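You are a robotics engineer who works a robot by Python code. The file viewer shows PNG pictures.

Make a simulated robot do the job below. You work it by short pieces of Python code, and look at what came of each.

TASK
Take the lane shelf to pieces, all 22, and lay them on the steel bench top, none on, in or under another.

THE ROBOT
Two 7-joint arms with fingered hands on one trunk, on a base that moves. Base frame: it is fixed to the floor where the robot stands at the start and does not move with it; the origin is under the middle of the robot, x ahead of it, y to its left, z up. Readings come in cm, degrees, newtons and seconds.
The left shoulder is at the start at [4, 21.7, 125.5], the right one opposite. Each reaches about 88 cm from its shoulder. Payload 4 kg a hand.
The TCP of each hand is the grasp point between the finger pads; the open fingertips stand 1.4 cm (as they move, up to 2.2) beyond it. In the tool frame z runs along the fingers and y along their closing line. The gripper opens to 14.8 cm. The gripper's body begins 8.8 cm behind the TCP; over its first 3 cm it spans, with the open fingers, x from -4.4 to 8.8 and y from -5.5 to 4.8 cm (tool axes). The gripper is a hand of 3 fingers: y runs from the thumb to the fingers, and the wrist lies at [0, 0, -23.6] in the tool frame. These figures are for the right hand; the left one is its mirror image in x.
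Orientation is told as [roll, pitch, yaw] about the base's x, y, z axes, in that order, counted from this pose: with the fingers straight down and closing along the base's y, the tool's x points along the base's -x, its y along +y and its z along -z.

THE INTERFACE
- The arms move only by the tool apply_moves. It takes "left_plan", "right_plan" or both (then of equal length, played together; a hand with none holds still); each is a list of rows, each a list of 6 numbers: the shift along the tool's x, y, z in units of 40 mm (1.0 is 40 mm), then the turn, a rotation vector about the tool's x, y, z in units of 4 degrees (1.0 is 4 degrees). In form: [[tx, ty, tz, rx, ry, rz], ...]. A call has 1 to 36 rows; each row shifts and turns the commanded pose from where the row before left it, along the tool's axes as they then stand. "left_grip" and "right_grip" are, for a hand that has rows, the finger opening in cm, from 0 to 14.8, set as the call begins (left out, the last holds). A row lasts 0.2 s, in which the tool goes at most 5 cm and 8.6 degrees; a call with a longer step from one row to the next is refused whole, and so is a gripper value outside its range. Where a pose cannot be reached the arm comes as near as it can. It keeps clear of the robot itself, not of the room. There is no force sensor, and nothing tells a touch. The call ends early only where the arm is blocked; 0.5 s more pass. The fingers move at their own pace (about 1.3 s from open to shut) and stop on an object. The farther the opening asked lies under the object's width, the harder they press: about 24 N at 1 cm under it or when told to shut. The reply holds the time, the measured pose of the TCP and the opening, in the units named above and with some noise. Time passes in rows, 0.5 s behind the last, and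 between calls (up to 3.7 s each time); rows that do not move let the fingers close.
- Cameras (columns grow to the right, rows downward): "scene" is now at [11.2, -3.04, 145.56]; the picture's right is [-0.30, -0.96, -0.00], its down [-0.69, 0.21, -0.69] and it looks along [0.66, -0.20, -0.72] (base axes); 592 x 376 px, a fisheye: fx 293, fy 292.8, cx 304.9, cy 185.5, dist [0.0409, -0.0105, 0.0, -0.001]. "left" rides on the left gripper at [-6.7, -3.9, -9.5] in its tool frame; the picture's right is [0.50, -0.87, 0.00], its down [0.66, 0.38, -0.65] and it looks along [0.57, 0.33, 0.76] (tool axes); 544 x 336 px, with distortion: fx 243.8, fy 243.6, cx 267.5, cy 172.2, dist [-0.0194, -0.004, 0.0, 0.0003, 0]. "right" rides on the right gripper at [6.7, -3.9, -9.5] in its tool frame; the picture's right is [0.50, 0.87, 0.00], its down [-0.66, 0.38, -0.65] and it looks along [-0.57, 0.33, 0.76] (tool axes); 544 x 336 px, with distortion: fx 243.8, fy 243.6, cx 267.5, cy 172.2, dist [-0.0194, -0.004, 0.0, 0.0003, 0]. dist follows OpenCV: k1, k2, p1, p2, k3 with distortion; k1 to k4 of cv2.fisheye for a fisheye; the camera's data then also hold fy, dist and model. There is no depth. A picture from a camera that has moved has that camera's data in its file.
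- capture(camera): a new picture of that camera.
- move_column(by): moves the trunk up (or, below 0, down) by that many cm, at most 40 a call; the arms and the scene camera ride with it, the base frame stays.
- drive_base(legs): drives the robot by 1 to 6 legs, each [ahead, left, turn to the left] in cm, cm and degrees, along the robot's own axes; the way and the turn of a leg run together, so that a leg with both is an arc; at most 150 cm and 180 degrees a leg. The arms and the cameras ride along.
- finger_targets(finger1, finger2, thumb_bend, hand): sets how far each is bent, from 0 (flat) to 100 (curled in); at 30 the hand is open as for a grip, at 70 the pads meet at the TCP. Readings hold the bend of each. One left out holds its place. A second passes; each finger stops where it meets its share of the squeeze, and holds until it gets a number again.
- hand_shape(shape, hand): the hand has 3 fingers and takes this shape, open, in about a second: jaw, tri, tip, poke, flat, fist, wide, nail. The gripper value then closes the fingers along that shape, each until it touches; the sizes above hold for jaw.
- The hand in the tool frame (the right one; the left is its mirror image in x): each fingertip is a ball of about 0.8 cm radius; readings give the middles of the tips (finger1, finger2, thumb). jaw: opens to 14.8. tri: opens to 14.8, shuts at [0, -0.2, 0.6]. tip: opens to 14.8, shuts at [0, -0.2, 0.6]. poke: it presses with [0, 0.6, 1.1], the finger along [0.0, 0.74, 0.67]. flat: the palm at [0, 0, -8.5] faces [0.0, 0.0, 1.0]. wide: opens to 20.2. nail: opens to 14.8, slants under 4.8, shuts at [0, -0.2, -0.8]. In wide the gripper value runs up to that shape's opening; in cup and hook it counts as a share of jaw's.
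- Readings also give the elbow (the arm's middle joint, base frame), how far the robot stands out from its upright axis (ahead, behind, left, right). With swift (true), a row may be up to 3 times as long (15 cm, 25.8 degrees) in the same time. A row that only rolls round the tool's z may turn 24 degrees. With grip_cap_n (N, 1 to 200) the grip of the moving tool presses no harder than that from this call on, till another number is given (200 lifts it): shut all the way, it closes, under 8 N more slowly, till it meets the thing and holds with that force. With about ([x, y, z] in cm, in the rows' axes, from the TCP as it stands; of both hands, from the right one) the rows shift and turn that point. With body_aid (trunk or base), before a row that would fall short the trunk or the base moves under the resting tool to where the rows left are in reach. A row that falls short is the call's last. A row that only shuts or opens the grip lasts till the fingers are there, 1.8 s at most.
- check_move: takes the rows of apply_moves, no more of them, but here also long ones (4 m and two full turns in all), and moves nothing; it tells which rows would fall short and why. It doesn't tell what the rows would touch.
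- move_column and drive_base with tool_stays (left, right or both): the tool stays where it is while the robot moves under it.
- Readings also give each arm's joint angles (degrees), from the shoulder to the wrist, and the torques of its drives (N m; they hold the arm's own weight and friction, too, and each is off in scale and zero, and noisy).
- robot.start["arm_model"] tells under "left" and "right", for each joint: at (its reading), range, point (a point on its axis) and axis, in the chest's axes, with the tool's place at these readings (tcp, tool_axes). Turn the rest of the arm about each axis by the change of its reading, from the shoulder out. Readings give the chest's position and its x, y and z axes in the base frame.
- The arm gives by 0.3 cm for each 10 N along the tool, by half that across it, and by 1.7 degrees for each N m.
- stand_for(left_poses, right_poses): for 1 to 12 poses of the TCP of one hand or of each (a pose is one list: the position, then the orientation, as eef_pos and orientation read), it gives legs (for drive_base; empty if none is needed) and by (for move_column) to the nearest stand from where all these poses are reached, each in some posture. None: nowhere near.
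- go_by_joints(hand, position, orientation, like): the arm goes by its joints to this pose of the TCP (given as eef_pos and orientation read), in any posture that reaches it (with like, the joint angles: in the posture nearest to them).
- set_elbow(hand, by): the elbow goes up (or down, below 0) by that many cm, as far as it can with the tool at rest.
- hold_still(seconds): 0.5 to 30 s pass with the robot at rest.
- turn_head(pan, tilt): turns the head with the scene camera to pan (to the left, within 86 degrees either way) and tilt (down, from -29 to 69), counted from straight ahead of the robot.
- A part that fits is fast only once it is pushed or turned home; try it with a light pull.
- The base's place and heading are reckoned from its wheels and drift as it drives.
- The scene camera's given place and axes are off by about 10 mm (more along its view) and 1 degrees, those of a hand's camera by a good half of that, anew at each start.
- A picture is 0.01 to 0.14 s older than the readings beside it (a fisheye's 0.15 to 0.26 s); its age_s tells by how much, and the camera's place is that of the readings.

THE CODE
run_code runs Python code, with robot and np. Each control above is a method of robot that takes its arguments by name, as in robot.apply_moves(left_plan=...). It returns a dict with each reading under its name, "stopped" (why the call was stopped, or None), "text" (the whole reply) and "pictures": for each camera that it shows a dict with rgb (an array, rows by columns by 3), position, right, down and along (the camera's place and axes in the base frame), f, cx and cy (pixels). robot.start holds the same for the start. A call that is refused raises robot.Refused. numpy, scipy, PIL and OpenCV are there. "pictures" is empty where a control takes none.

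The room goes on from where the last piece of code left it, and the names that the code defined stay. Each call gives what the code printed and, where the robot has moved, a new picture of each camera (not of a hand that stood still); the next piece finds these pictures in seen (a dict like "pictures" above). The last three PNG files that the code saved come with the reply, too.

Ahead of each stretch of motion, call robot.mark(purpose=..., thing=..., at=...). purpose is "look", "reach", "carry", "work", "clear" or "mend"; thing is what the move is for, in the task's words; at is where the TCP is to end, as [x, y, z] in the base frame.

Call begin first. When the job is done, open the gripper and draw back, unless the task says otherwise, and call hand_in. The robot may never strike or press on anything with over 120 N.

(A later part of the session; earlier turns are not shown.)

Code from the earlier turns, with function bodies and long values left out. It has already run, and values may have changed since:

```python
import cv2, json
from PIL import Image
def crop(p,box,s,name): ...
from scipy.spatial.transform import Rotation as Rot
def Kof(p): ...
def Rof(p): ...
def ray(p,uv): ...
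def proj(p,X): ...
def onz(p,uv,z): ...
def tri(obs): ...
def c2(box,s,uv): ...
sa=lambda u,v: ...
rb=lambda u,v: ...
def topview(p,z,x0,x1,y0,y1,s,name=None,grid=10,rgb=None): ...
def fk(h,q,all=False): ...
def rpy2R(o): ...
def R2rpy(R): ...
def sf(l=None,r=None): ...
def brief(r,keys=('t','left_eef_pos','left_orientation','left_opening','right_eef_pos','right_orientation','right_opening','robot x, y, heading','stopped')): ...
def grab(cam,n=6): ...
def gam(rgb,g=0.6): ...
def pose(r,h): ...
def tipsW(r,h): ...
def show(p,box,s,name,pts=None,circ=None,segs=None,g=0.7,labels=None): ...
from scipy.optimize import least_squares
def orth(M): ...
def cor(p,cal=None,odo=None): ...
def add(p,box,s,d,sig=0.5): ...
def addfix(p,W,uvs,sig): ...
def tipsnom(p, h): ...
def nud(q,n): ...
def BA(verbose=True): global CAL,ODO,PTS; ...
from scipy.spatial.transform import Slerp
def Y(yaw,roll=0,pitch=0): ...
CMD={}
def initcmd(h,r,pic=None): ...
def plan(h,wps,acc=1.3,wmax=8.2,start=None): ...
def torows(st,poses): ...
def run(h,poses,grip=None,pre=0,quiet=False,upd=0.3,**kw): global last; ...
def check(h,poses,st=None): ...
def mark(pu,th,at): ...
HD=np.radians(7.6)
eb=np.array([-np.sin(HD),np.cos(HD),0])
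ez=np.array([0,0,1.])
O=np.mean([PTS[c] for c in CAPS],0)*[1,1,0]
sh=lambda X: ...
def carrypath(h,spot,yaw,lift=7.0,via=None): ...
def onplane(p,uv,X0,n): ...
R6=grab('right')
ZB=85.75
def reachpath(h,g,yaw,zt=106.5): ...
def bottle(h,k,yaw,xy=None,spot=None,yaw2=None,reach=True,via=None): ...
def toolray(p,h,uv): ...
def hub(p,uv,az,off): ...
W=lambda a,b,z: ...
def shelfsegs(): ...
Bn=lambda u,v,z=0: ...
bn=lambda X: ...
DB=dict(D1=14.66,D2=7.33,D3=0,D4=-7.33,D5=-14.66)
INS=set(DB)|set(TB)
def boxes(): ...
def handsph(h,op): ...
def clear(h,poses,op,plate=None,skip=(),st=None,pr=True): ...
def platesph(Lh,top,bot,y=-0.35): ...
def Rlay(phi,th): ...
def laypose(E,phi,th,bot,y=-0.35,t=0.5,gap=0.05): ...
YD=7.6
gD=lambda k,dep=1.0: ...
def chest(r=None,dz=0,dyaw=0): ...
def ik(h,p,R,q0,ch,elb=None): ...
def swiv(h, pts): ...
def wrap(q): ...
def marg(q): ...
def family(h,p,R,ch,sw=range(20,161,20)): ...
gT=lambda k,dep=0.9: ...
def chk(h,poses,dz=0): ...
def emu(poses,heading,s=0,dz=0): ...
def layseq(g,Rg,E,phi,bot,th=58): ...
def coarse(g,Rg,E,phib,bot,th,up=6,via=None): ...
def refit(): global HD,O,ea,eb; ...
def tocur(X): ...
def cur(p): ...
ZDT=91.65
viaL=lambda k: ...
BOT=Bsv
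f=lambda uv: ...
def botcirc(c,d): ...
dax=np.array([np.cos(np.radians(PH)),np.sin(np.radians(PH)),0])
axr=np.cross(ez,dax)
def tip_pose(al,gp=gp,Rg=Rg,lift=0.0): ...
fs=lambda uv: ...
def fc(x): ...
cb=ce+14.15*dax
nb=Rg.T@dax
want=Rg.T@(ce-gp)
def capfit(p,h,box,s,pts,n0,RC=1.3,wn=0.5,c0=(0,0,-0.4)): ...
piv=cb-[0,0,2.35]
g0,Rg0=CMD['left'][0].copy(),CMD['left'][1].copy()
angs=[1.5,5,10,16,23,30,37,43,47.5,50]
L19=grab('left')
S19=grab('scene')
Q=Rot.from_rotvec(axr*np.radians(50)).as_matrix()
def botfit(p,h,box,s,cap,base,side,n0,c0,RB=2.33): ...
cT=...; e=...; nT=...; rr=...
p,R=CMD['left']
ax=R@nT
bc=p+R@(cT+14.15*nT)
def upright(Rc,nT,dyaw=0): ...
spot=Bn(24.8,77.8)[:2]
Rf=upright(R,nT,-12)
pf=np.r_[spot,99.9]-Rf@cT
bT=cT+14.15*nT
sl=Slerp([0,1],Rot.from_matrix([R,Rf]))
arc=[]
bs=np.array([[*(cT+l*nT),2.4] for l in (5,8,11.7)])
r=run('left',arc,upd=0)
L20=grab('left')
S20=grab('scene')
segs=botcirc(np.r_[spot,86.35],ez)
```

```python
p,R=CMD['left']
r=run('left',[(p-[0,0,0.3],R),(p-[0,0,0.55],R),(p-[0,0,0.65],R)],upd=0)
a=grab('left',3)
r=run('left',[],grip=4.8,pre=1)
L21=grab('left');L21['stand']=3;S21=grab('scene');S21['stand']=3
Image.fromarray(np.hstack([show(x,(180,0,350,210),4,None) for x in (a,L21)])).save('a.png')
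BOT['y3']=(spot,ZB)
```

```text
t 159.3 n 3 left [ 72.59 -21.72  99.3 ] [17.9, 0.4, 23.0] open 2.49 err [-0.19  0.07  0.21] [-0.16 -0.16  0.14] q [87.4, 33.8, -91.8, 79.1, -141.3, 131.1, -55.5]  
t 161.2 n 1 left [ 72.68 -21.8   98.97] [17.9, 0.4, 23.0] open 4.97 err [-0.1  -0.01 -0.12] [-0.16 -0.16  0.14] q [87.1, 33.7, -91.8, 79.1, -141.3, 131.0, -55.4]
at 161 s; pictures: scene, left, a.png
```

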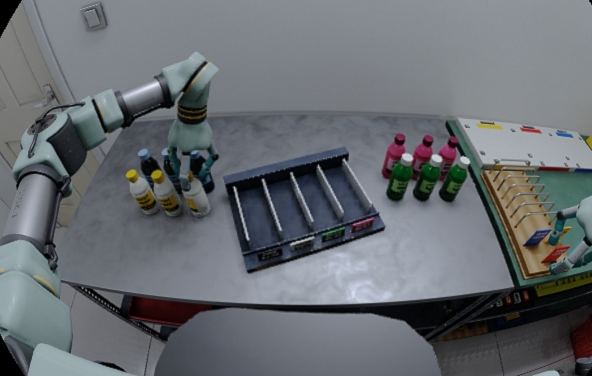

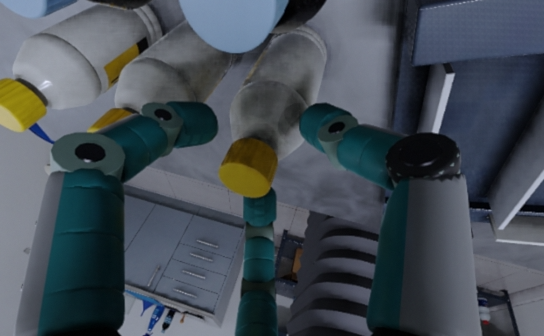

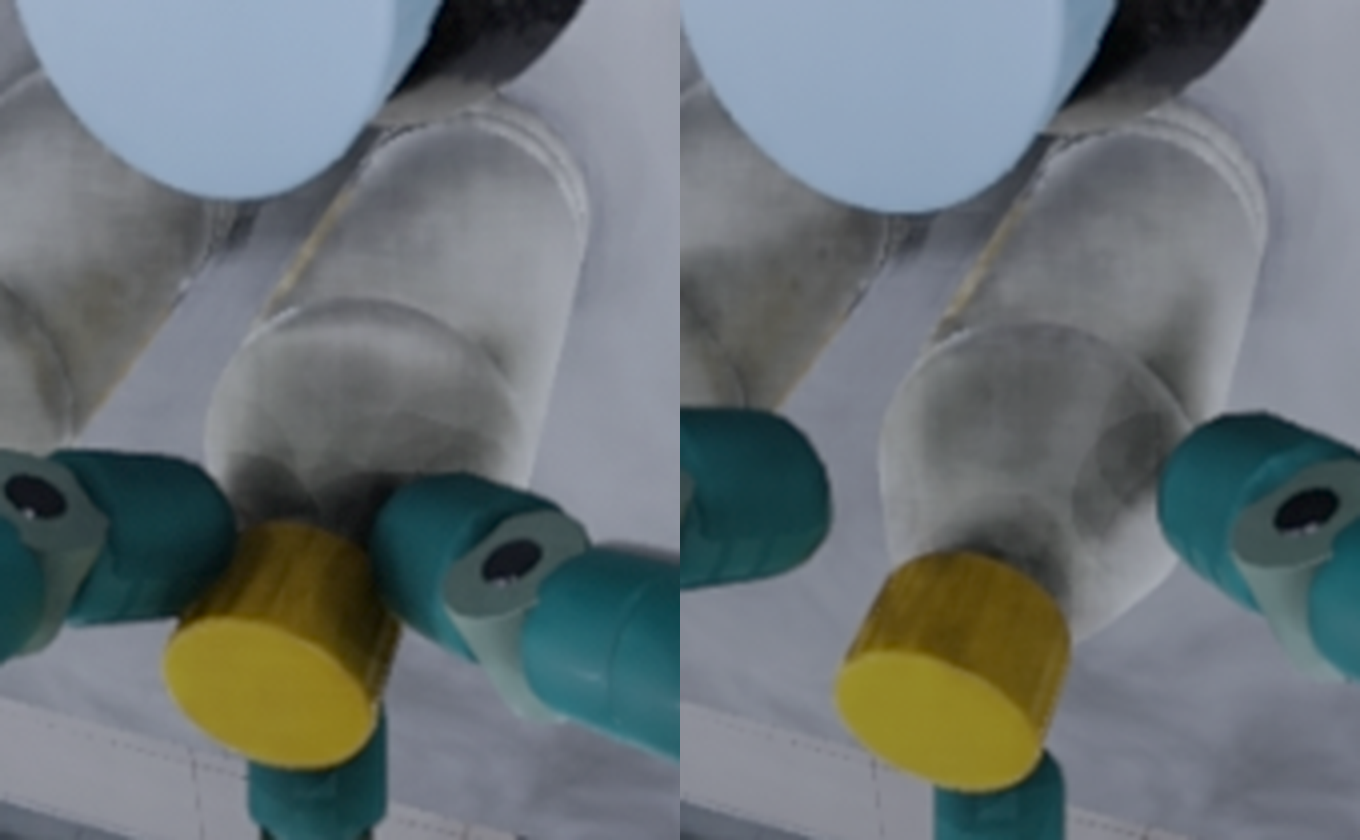

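```python
YD=np.degrees(HD); YT=YD+90; DEP=1.0
gD=lambda k,dep=DEP:W(0.04,DB[k]+0.33,ZDT-dep+0.55)
g=gD('D1'); p,R=CMD['left']; sh_=R[:,1]*[1,1,0]*0.3
ps=plan('left',[(p+sh_+[0,0,1.5],R,0.7,2),(p+sh_+[0,0,6.5],R,2.5,3.5),(np.r_[g[:2],104.5],Y(YD),3,4.5),(g+[0,0,4.2],Y(YD),0,3.5)])
clear('left',ps,4.8); print(chk('left',ps+[(g,Y(YD))]))
mark('reach','left divider',g); r=run('left',ps)
L22=grab('left');L22['stand']=3;S22=grab('scene');S22['stand']=3
show(cur(L22),(100,0,480,260),3.7,'a.png',segs=shelfsegs(),g=0.7);
```

```text
clear: hand-y3 0.3@0, hand-y2 2.5@0, hand-D1 2.7@9, hand-b3 3.1@0, hand-b2 4.1@0, hand-D2 4.4@9
every row is in reach
t 163.8 n 10 left [ 65.73 -32.27  95.41] [0.1, 0.0, 8.1] open 4.97 err [-0.02 -0.24  0.01] [0.1  0.01 0.3 ] q [76.5, 34.5, -81.7, 102.1, -138.5, 113.7, -38.9]
at 164 s; pictures: scene, left, a.png
```

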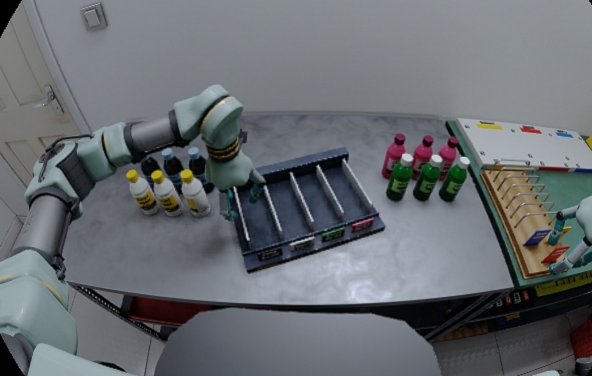

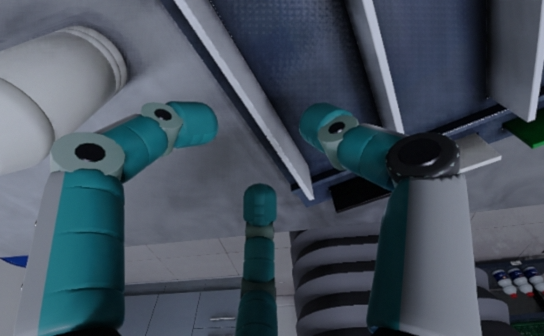

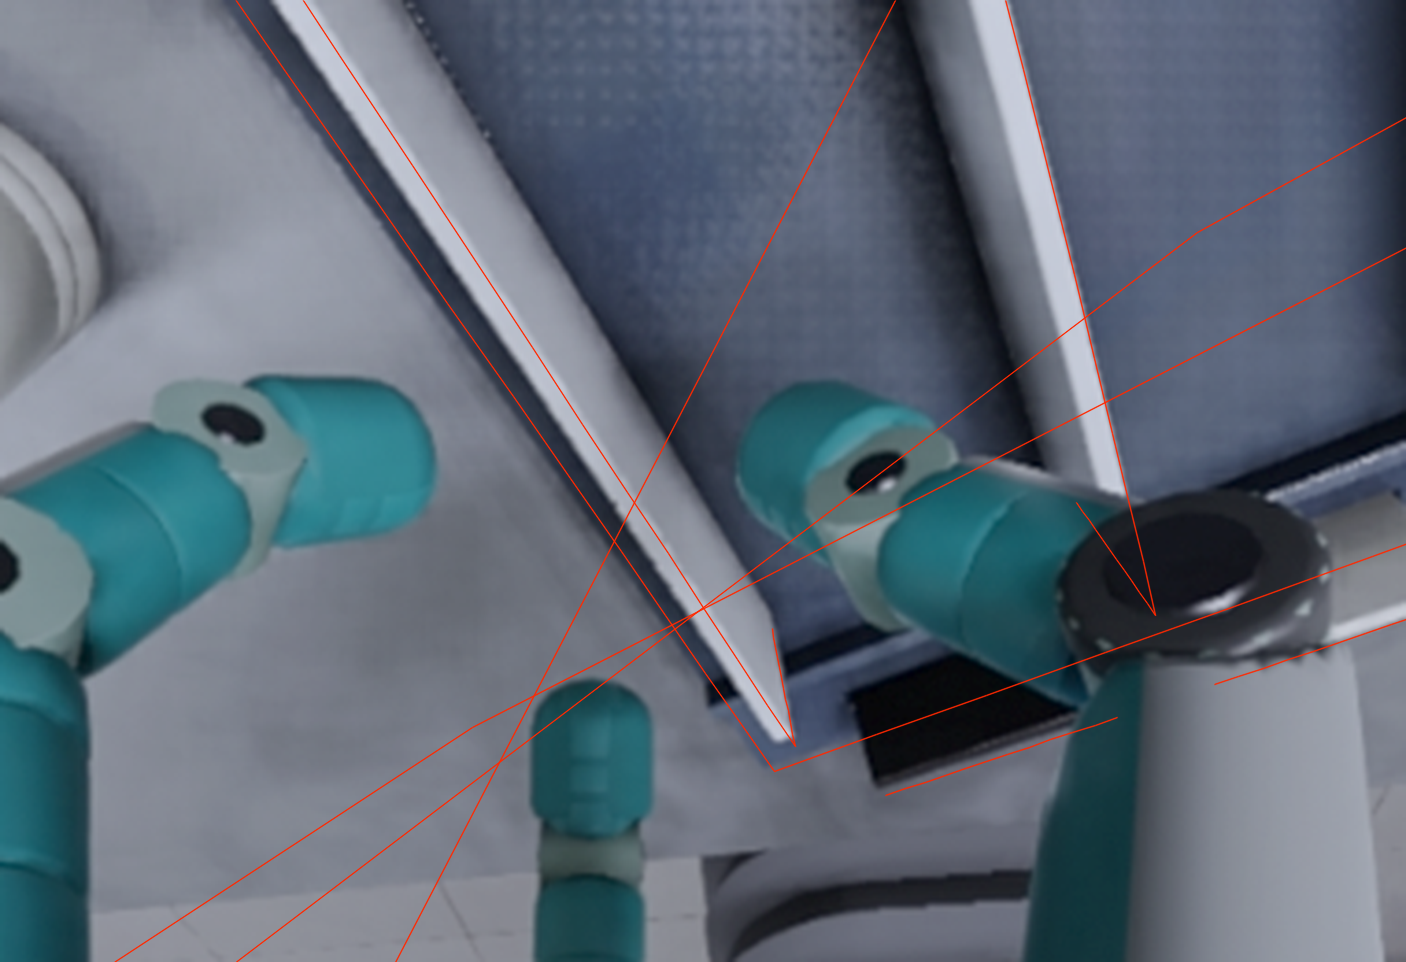

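```python
def toolcam(p,h):
    t,Rw=tipsnom(p,h); q=cor(p,odo={})
    q['position']=Rw.T@(q['position']-t)
    for k in ('right','down','along'): q[k]=Rw.T@q[k]
    return q
def rect(p,h,zt,xr=(-9,9),yr=(-3,3),s=40):
    q=toolcam(p,h); xs=np.arange(*xr,1/s); ys=np.arange(*yr,1/s); X,Yy=np.meshgrid(xs,ys)
    uv=proj(q,np.c_[X.ravel(),Yy.ravel(),np.full(X.size,zt)]).astype(np.float32).reshape(*X.shape,2)
    return cv2.remap(p['rgb'],uv[...,0],uv[...,1],cv2.INTER_CUBIC),xs,ys
def rectshow(p,h,zt,xr=(-9,9),yr=(-3,3),s=70,name='a.png',g=0.8):
    im,xs,ys=rect(p,h,zt,xr,yr,s); im=gam(im,g).copy()
    for y in np.arange(np.ceil(yr[0]),yr[1],0.5):
        r_=int(round((y-yr[0])*s))
        for c in range(0,im.shape[1],s): cv2.line(im,(c,r_),(c+8,r_),(255,0,0),1)
        cv2.putText(im,'%g'%y,(12,r_+4),0,0.4,(255,0,0),1)
    for x in np.arange(np.ceil(xr[0]),xr[1]): cv2.putText(im,'%g'%x,(int((x-xr[0])*s),12),0,0.4,(255,0,0),1)
    if name: Image.fromarray(im).save(name)
    return im
def edges(p,h,zt,spans,yr=(-1.3,0.7)):
    out=[]
    for xr in spans:
        im,xs,ys=rect(p,h,zt,xr,yr,50); pr=im.astype(float).mean((1,2)); d=np.gradient(pr); w=25
        cs=[(d[i]-d[j],i,j) for i in range(len(d)) for j in range(i+14,min(i+36,len(d)))]; _,i,j=max(cs)
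        out.append((np.mean(xr),ys[i],ys[j]))
    return np.array(out)
zt=CMD['left'][0][2]-ZDT; rectshow(L22,'left',zt); print(zt,edges(L22,'left',zt,[(-4,-2),(-1,1),(2,4),(5,7)]))
```

```text
3.753 [[-3.   -0.22  0.18]
 [ 0.   -0.2   0.2 ]
 [ 3.   -0.2   0.22]
 [ 6.   -0.18  0.22]]
at 164 s; pictures: a.png
```

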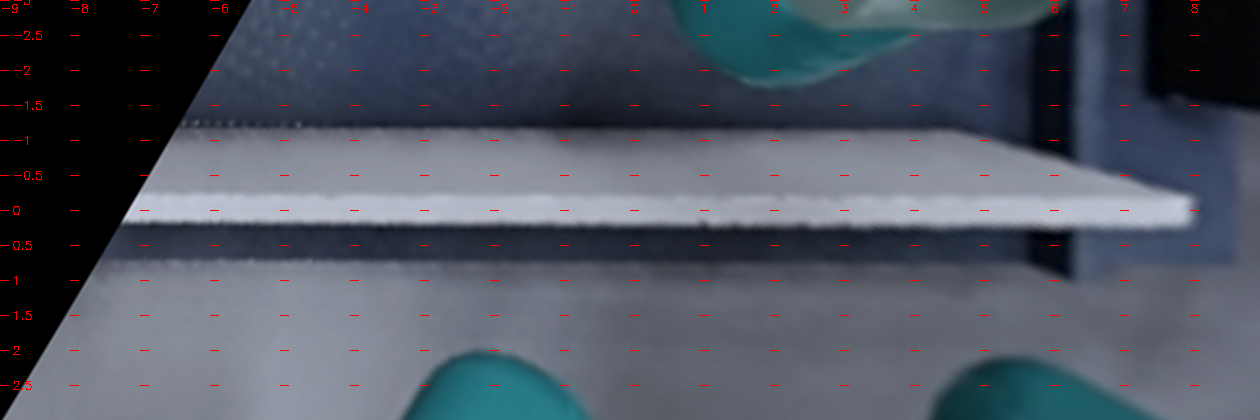

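```python
YP=-0.32
p,R=CMD['left']; g=p+R[:,1]*(0.0-YP); g[2]=gD('D1')[2]
run('left',plan('left',[(g,R,0,2)]),upd=0)
r=run('left',[],grip=0,pre=1,grip_cap_n=20,upd=0); print(r['left_fingertips'],r['left_joint torques'])
L23=grab('left');L23['stand']=3
assert 0.3<r['left_opening']<1.6
mark('work','left divider',g+[0,0,2.6])
r=run('left',[(g+[0,0,z],R) for z in (0.2,0.6,1.1,1.7,2.3,2.6)],upd=0); print(r['left_fingertips'],r['left_joint torques'])
L24=grab('left');L24['stand']=3;S24=grab('scene');S24['stand']=3
show(cur(L23),(100,0,480,260),3.4,'a.png',g=0.7);show(cur(L24),(100,0,480,260),3.4,'b.png',g=0.7)
show(cur(S24),(190,130,400,290),6,'c.png',g=0.7,segs=shelfsegs());
```

```text
t 165.1 n 4 left [ 65.65 -31.95  91.28] [0.1, 0.0, 8.1] open 4.97 err [-0.05 -0.16  0.08] [0.07 0.01 0.21] q [70.5, 34.3, -80.9, 100.1, -142.3, 110.6, -39.4]  
t 167.4 n 1 left [ 65.64 -31.93  91.27] [0.1, 0.0, 8.0] open 0.63 err [-0.06 -0.14  0.07] [0.07 0.01 0.11] q [70.5, 34.3, -80.9, 100.1, -142.3, 110.6, -39.4]  
[[-1.54, 0.78, 0.66], [0.81, 0.61, 0.75], [0.03, -1.21, 0.68]] [18.08, 1.65, 5.77, 1.02, -0.12, -0.13, 0.1]
t 169.1 n 6 left [ 65.77 -31.81  93.9 ] [0.1, 0.0, 8.0] open 0.68 err [ 0.07 -0.02  0.1 ] [0.07 0.01 0.11] q [73.5, 34.9, -80.7, 101.7, -140.6, 113.0, -39.6]  
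[[-0.66, 0.5, 0.13], [0.32, 0.44, 0.38], [0.03, -0.83, 0.5]] [18.3, 1.57, 7.09, 1.13, 0.07, -0.08, -0.02]
at 169 s; pictures: scene, left, a.png, b.png, c.png
```

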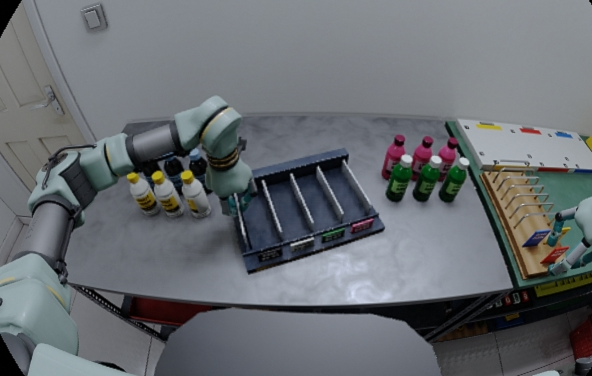

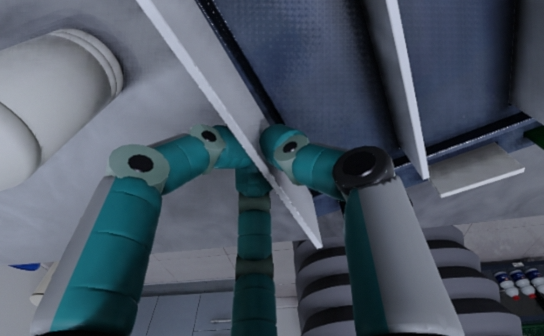

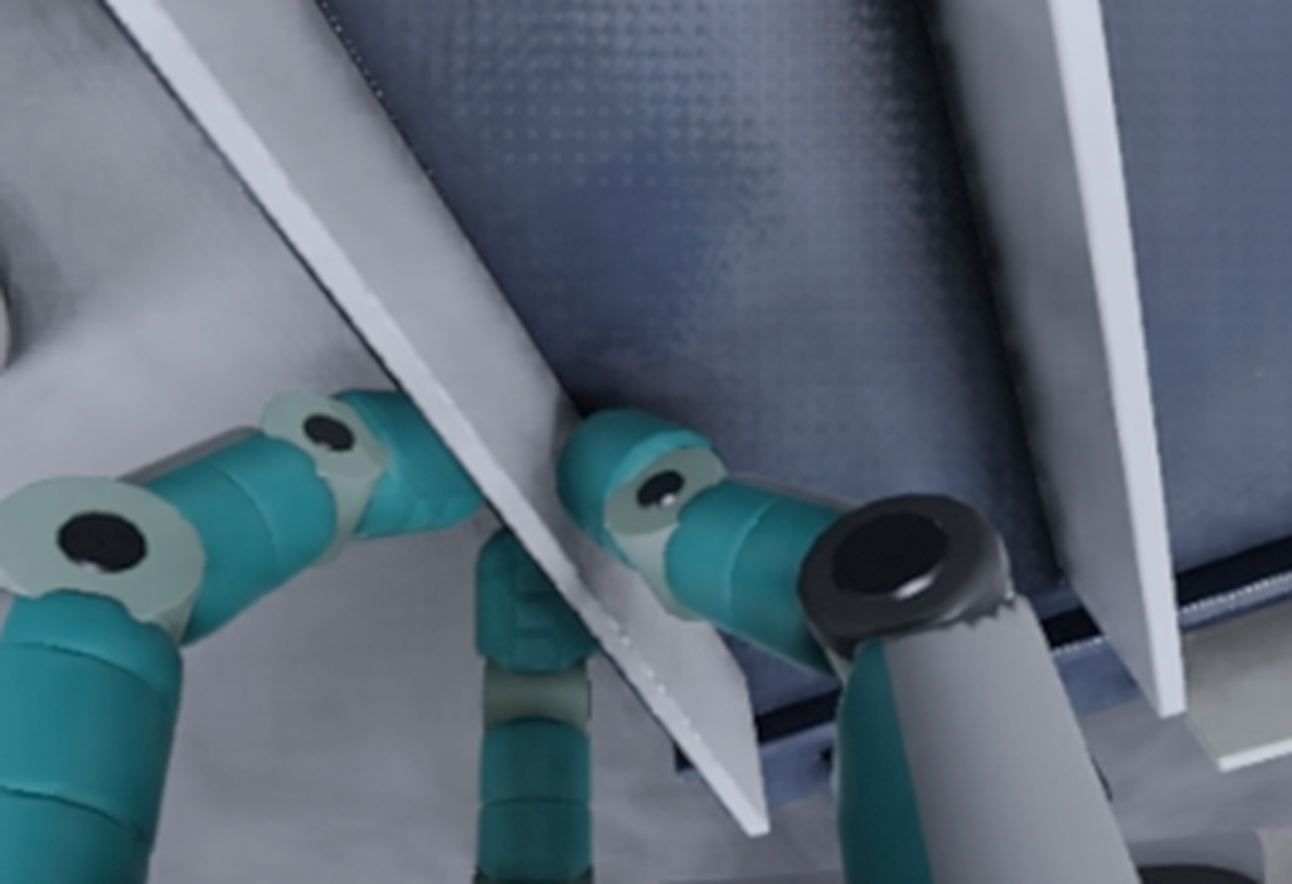

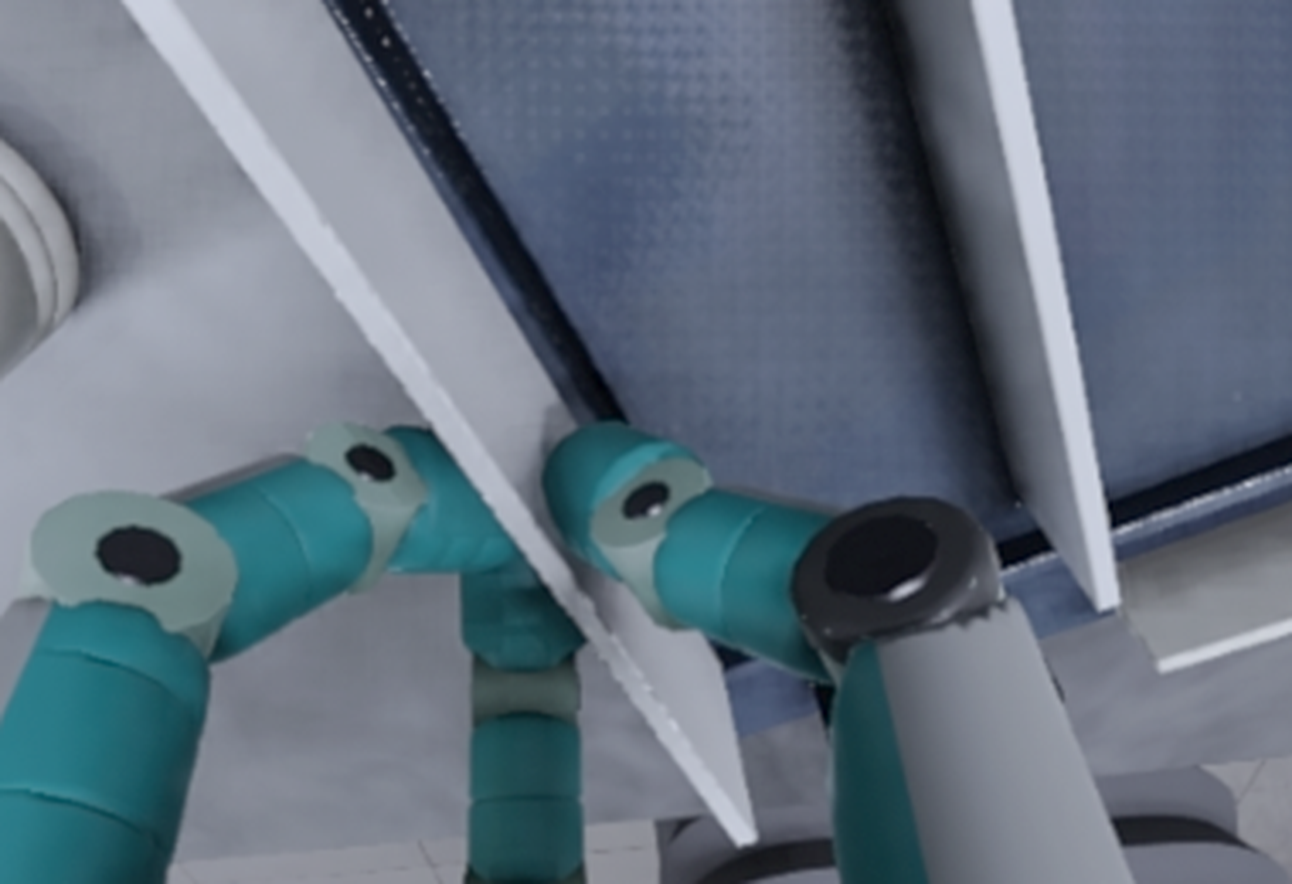

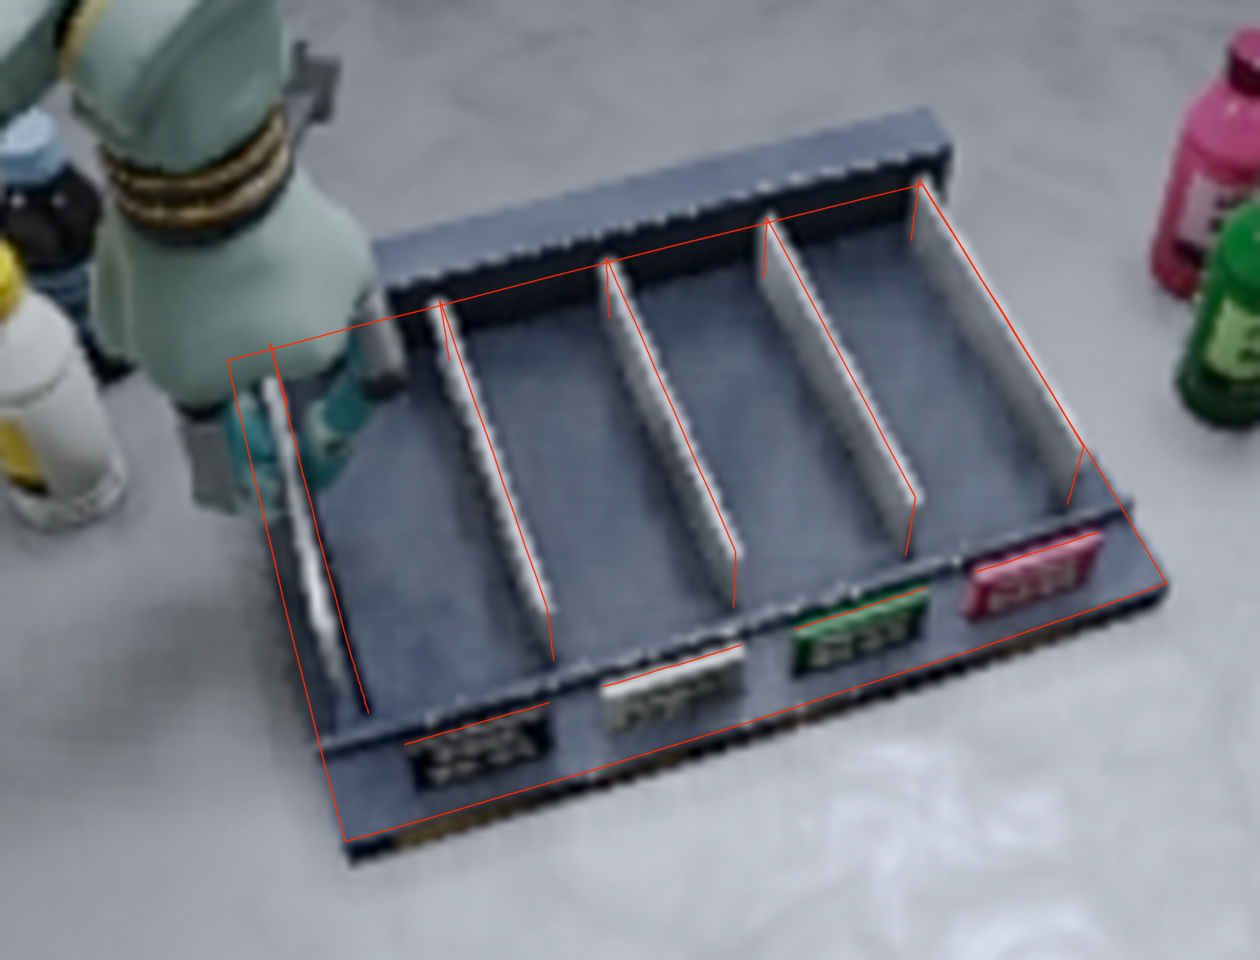

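```python
def platefit(p,h,box,s,lines,pts,Lh=8.0,t=0.4,H=None,x0=None,pri=None):
    """plate frame: x along, y through (-=thumb side), z down from the top edge. lines: {(A,B):[uv..]} with corners as (sx,sy,sz)"""
    q=toolcam(p,h); o=q['position']
    def cn(x,c):
        return x[:3]+Rot.from_rotvec(x[3:6]).apply([c[0]*Lh,c[1]*t/2,c[2]*(x[6] if H is None else H)])
    L=[(A,B,ray(q,[c2(box,s,u) for u in us]).reshape(-1,3)) for (A,B),us in lines.items()]
    def f(x):
        res=[]
        for A,B,rs in L:
            n=np.cross(cn(x,A)-o,cn(x,B)-o); n/=np.linalg.norm(n); res.append(rs@n*244/0.5)
        for c,u in pts.items(): res.append((proj(q,cn(x,c))-c2(box,s,u))/0.6)
        res.append((x-x0)/pri); return np.concatenate(res)
    x0=np.array([0,-0.3,-0.45,0,0,0,5.2]) if x0 is None else np.array(x0,float); pri=np.array([0.15,0.2,0.15,0.3,0.05,0.1,1.0]) if pri is None else np.array(pri)
    s_=least_squares(f,x0); x=s_.x; sd=np.sqrt(np.diag(np.linalg.inv(s_.jac.T@s_.jac)))
    print('pos',x[:3],'rot',np.degrees(x[3:6]),'H %.2f'%x[6],'sd',sd[:3],np.degrees(sd[3:6]),'%.2f'%sd[6],'res %.1f'%np.abs(s_.fun).max()); return x
platefit(L23,'left',(100,0),3.4,{((-1,1,0),(1,1,0)):[(105,0),(398,390),(600,643)],((-1,-1,0),(1,-1,0)):[(148,0),(400,345),(610,627)],((-1,-1,1),(1,-1,1)):[(320,0),(440,190),(560,380)]},{(1,1,0):(750,836),(1,-1,0):(770,829),(1,-1,1):(742,667)},x0=[0,-.3,-.45,0,0,0,3.9]);
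xD=platefit(L24,'left',(100,0),3.4,{((-1,1,0),(1,1,0)):[(123,0),(435,430),(580,640)],((-1,-1,0),(1,-1,0)):[(164,0),(420,365),(600,615)],((-1,-1,1),(1,-1,1)):[(325,0),(430,180),(565,403)]},{(1,1,0):(737,847),(1,-1,0):(758,838),(1,-1,1):(721,660)});
show(cur(L24),(230,140,350,260),9,'a.png',g=0.7);show(cur(L23),(230,140,350,260),9,'b.png',g=0.7);
```

```text
pos [ 0.01 -0.13 -0.4 ] rot [2.88 0.2  0.06] H 4.35 sd [0.14 0.05 0.11] [0.39 0.84 0.37] 0.10 res 2.4
pos [-0.03 -0.08 -0.42] rot [-0.38  1.17  1.4 ] H 4.99 sd [0.14 0.05 0.11] [0.32 0.88 0.34] 0.11 res 2.7
at 169 s; pictures: a.png, b.png
```

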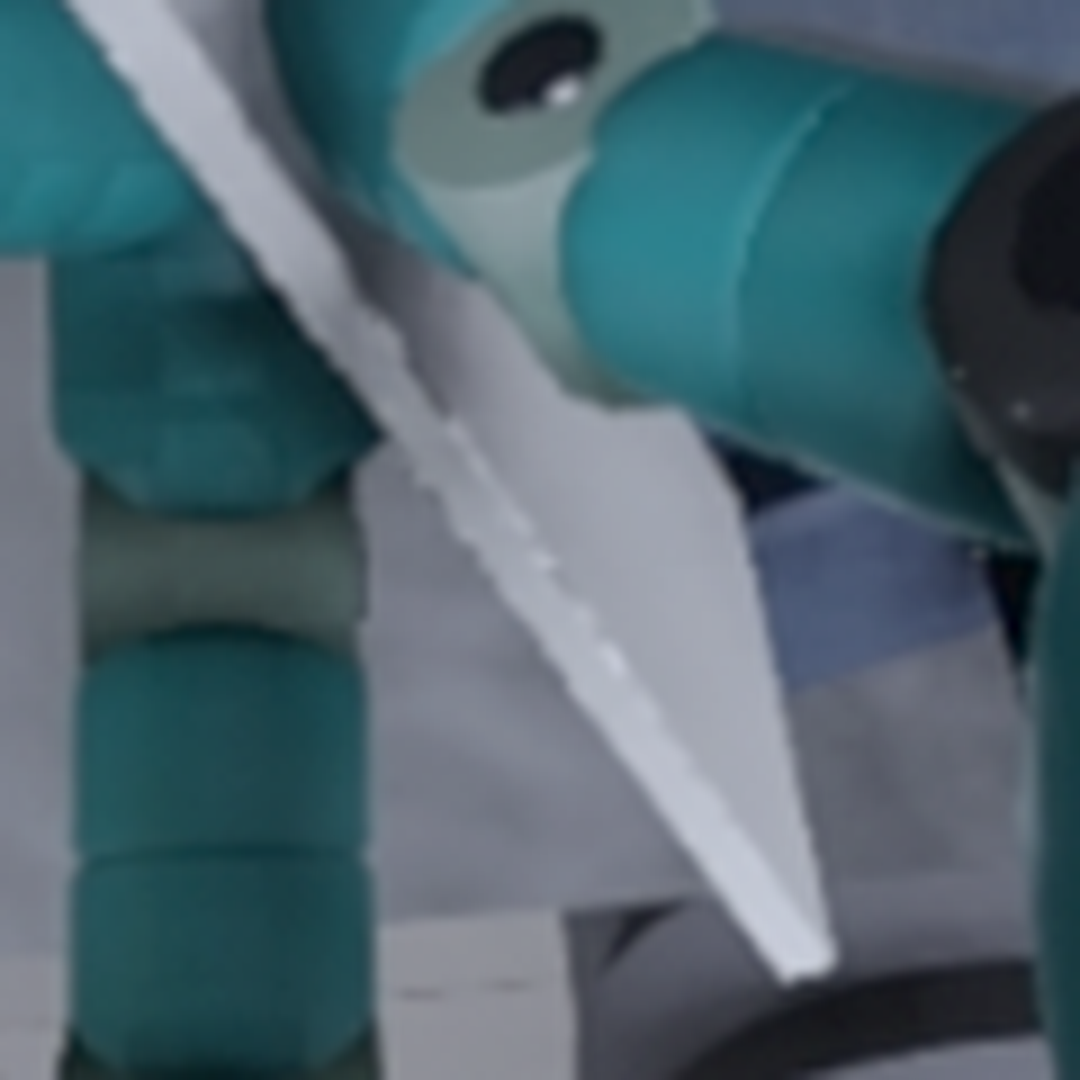

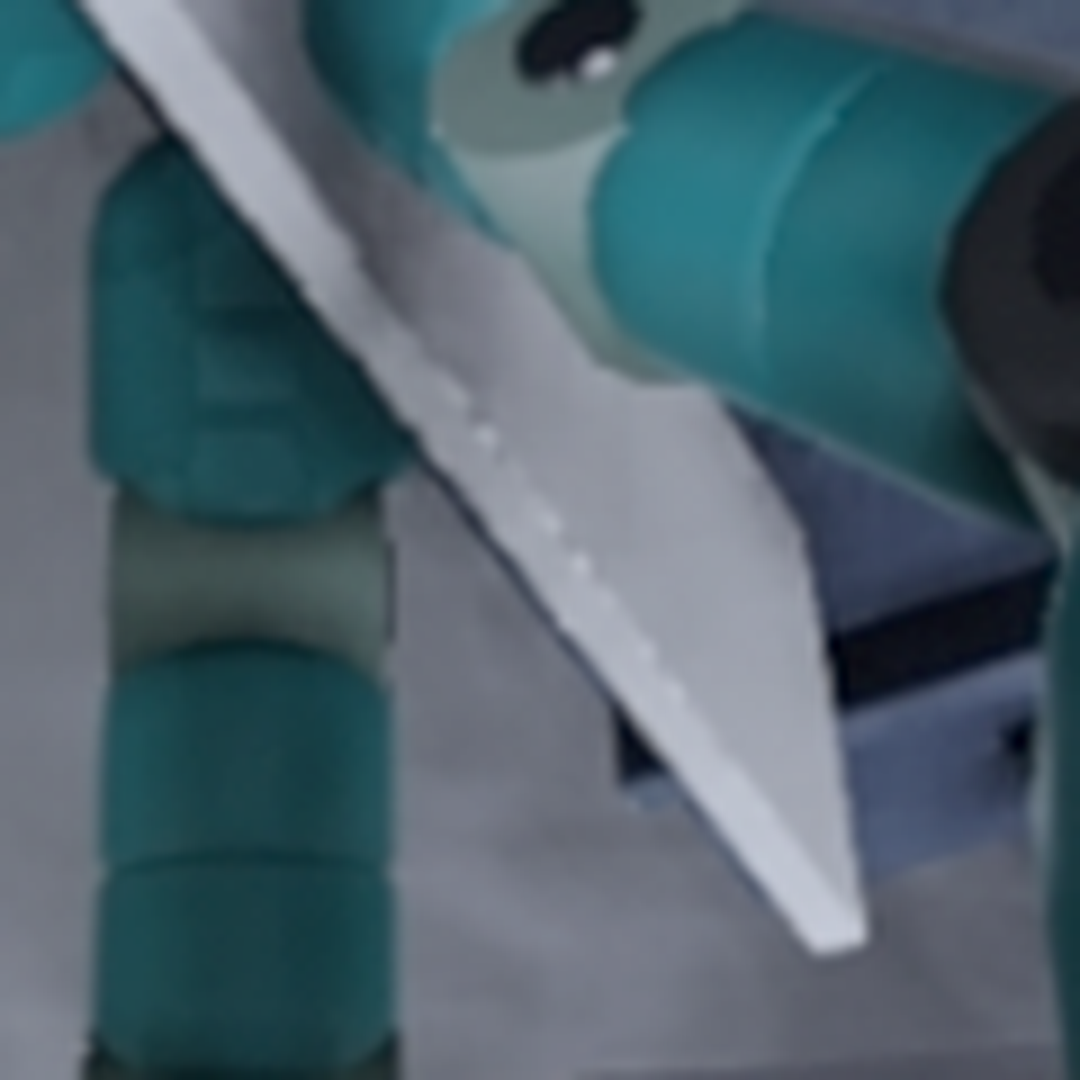

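```python
z9=lambda u:((230+u[0]/9-100)*3.4,(140+u[1]/9)*3.4)
platefit(L23,'left',(100,0),3.4,{((-1,1,0),(1,1,0)):[(105,0),(398,390),(600,643)],((-1,-1,0),(1,-1,0)):[(148,0),(400,345),(610,627)],((-1,-1,1),(1,-1,1)):[(320,0),(440,190),(560,380)]},{(1,1,0):z9((815,955)),(1,-1,0):z9((868,938)),(1,-1,1):z9((803,532))},x0=[0,-.3,-.45,0,0,0,3.9]);
xD=platefit(L24,'left',(100,0),3.4,{((-1,1,0),(1,1,0)):[(123,0),(435,430),(580,640)],((-1,-1,0),(1,-1,0)):[(164,0),(420,365),(600,615)],((-1,-1,1),(1,-1,1)):[(325,0),(430,180),(565,403)]},{(1,1,0):z9((785,982)),(1,-1,0):z9((836,963)),(1,-1,1):z9((738,497))});
ZB=85.85; YP=-0.15
def layfrom(x,E,phib,th,t=0.4,gap=0.05):
    """hand pose that puts the held plate's lower edge on E, plate tilted th from upright"""
    Rp=Rot.from_rotvec(x[3:6]).as_matrix(); Rw=Rlay(phib-11.8,th); R=Rw@Rp.T
    return np.r_[E[:2],ZB+gap]-R@(x[:3]+Rp@[0,t/2,x[6]]),R
def plsph(x,Lh):
    S=platesph(Lh,0,x[6],0); S[:,:3]=x[:3]+Rot.from_rotvec(x[3:6]).apply(S[:,:3]); S[:,3]=0.2; return S
INS.discard('D1')
pe,Re=layfrom(xD,Bn(11,71),-90,58); p,R=CMD['left']
def mixR(A,B,t): return Slerp([0,1],Rot.from_matrix([A,B]))(t).as_matrix()
ps=plan('left',[(p+[0,0,1.6],R,1.2,2),(Bn(12.5,70,95),mixR(R,Re,0.45),4,4),(pe+[0,0,1.2],Re,0.8,3),(pe,Re,0,0.7)],acc=1.0)
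clear('left',ps,0.3,plsph(xD,8))
def backoff(pe,Re,up=22):
    d=-Re[:,2]*[1,1,0]; d/=np.linalg.norm(d); d=d*np.cos(np.radians(up))+ez*np.sin(np.radians(up))
    return [(pe+d*s,Re) for s in (0.05,0.7,2.0,3.3,4.0)]
bo=backoff(pe,Re); clear('left',bo,3.0,st=(pe,Re))
print(len(ps),chk('left',ps+bo[-1:]+[(Bn(12,70,98),mixR(R,Re,0.4)),(gD('D2')+[0,0,5],R),(gD('D2'),R)]))
```

```text
pos [ 0.05 -0.15 -0.44] rot [ 4.05 -0.1   0.26] H 4.05 sd [0.14 0.05 0.11] [0.42 0.83 0.37] 0.09 res 2.2
pos [ 0.01 -0.09 -0.45] rot [-0.25  0.9   1.54] H 4.89 sd [0.14 0.05 0.11] [0.32 0.87 0.34] 0.11 res 2.6
  clear: plate-bench 0.2@13, hand-bench 0.9@13, plate-rail 1.3@0, plate-wall 1.3@0, plate-tray 1.8@0, hand-y3 3.1@8
  clear: hand-bench 0.3@0, hand-y2 2.7@3, hand-y3 3.5@0, hand-y1 5.5@4, hand-tray 7.5@0, hand-rail 7.6@0
14 every row is in reach
at 169 s; pictures: scene
```

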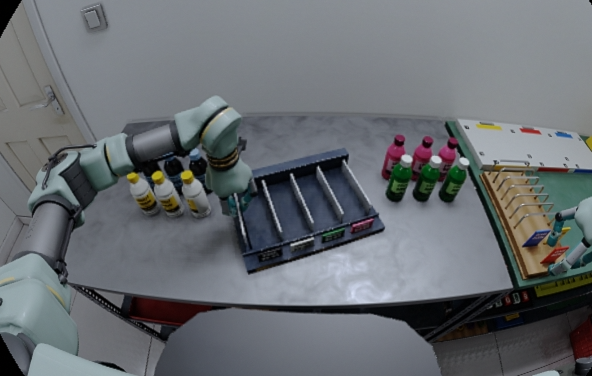

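```python
mark('carry','left divider',pe); r=run('left',ps,upd=0); print(r['left_fingertips'],r['left_elbow'])
L25=grab('left');L25['stand']=3;S25=grab('scene');S25['stand']=3
show(cur(L25),(100,0,480,260),3.4,'a.png',g=0.7)
show(cur(S25),(110,170,290,300),7,'b.png',g=0.7);
```

```text
t 172.5 n 14 left [ 58.46 -21.51  88.35] [-58.2, 0.5, -10.2] open 0.67 err [0.1  0.02 0.  ] [-0.02 -0.33  0.02] q [24.2, 63.9, -47.3, 96.4, -73.0, 66.4, -106.6]  
[[-0.66, 0.5, 0.13], [0.32, 0.44, 0.38], [0.03, -0.83, 0.5]] [40.13, 13.41, 110.32]
at 173 s; pictures: scene, left, a.png, b.png
```

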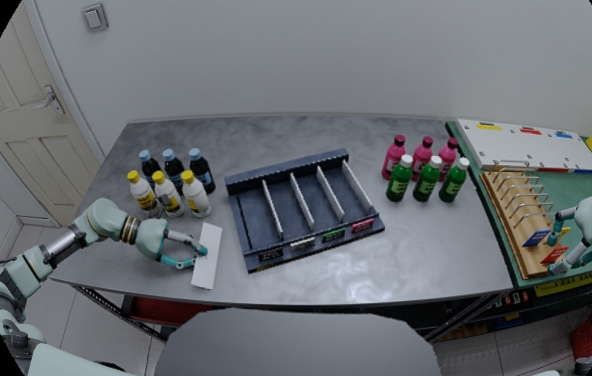

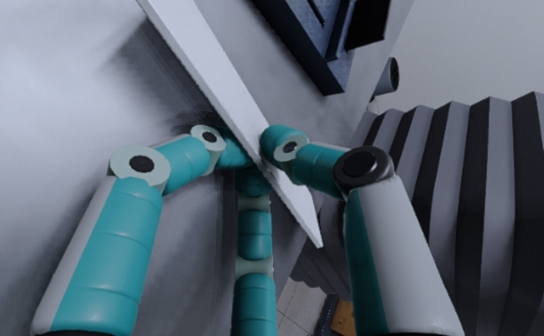

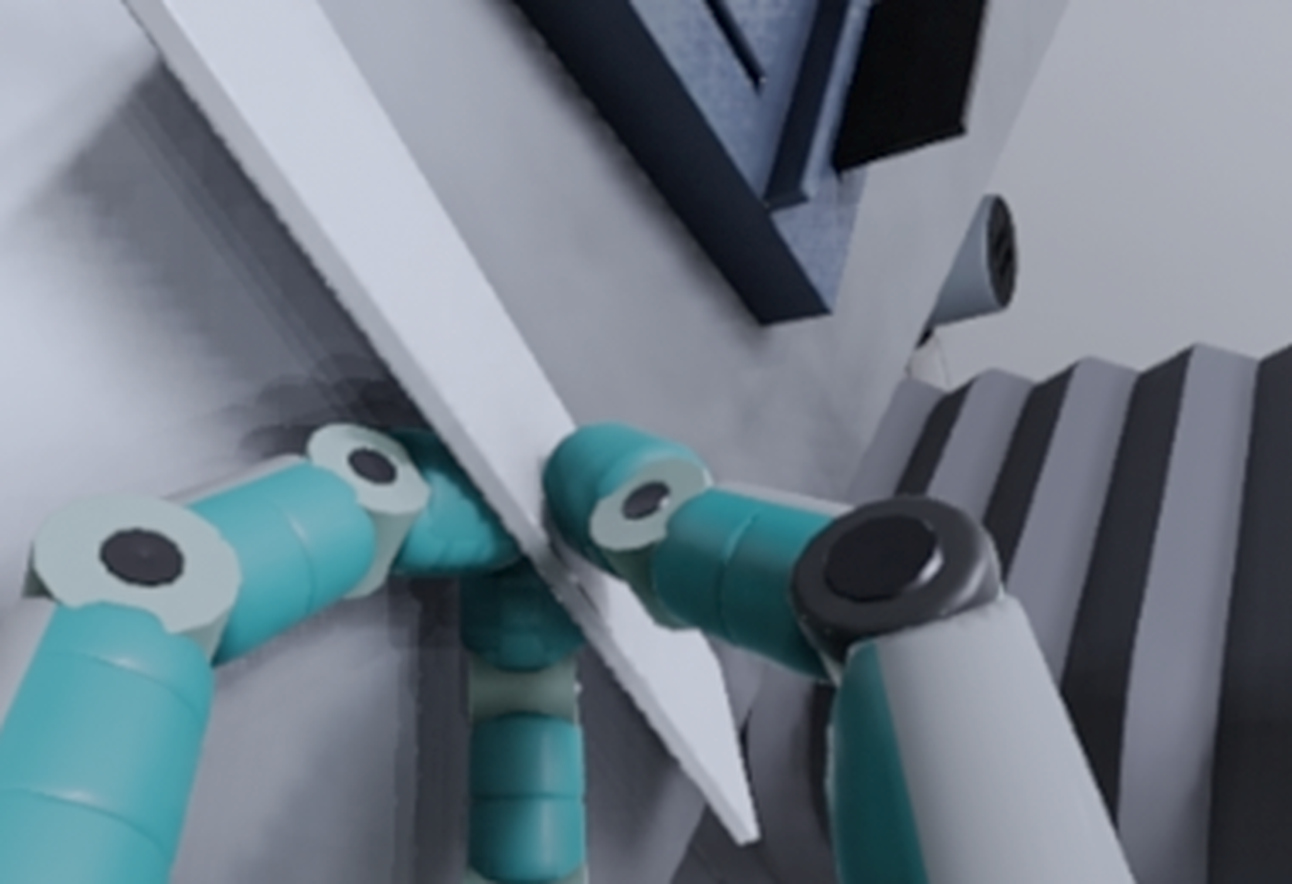

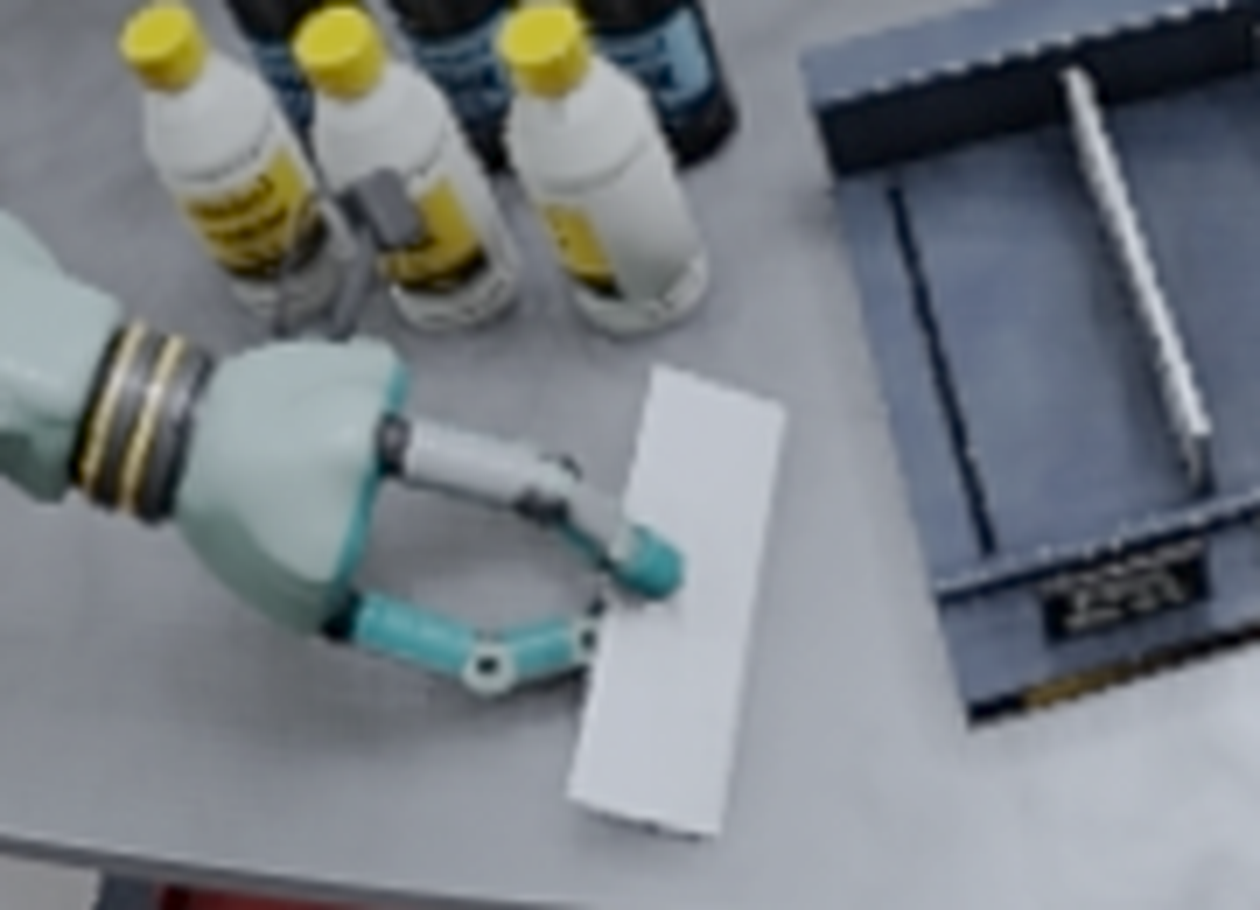

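```python
q=cur(L25)
for u in [(762,325),(830,313),(640,168),(520,5)]: print(sh(onplane(q,c2((100,0),3.4,u),O+16.85*eb,eb)))
print(tipsnom(L25,'left')[0],CMD['left'][0])
mark('clear','left divider',bo[-1][0]); r=run('left',bo,grip=3.0)
L26=grab('left');L26['stand']=3;S26=grab('scene');S26['stand']=3
show(cur(S26),(110,170,290,300),7,'b.png',g=0.7);
```

```text
[-12.88  16.85  85.91]
[-12.93  16.85  87.74]
[-7.31 16.85 85.82]
[-3.31 16.85 85.88]
[ 58.67 -21.35  88.34] [ 58.36 -21.53  88.35]
t 174.9 n 5 left [ 59.08 -17.74  89.82] [-58.2, 0.6, -10.2] open 3.05 err [ 0.03  0.14 -0.03] [-0.01 -0.23  0.02] q [23.7, 67.4, -45.8, 93.8, -70.0, 71.2, -112.5]
at 175 s; pictures: scene, left, b.png
```

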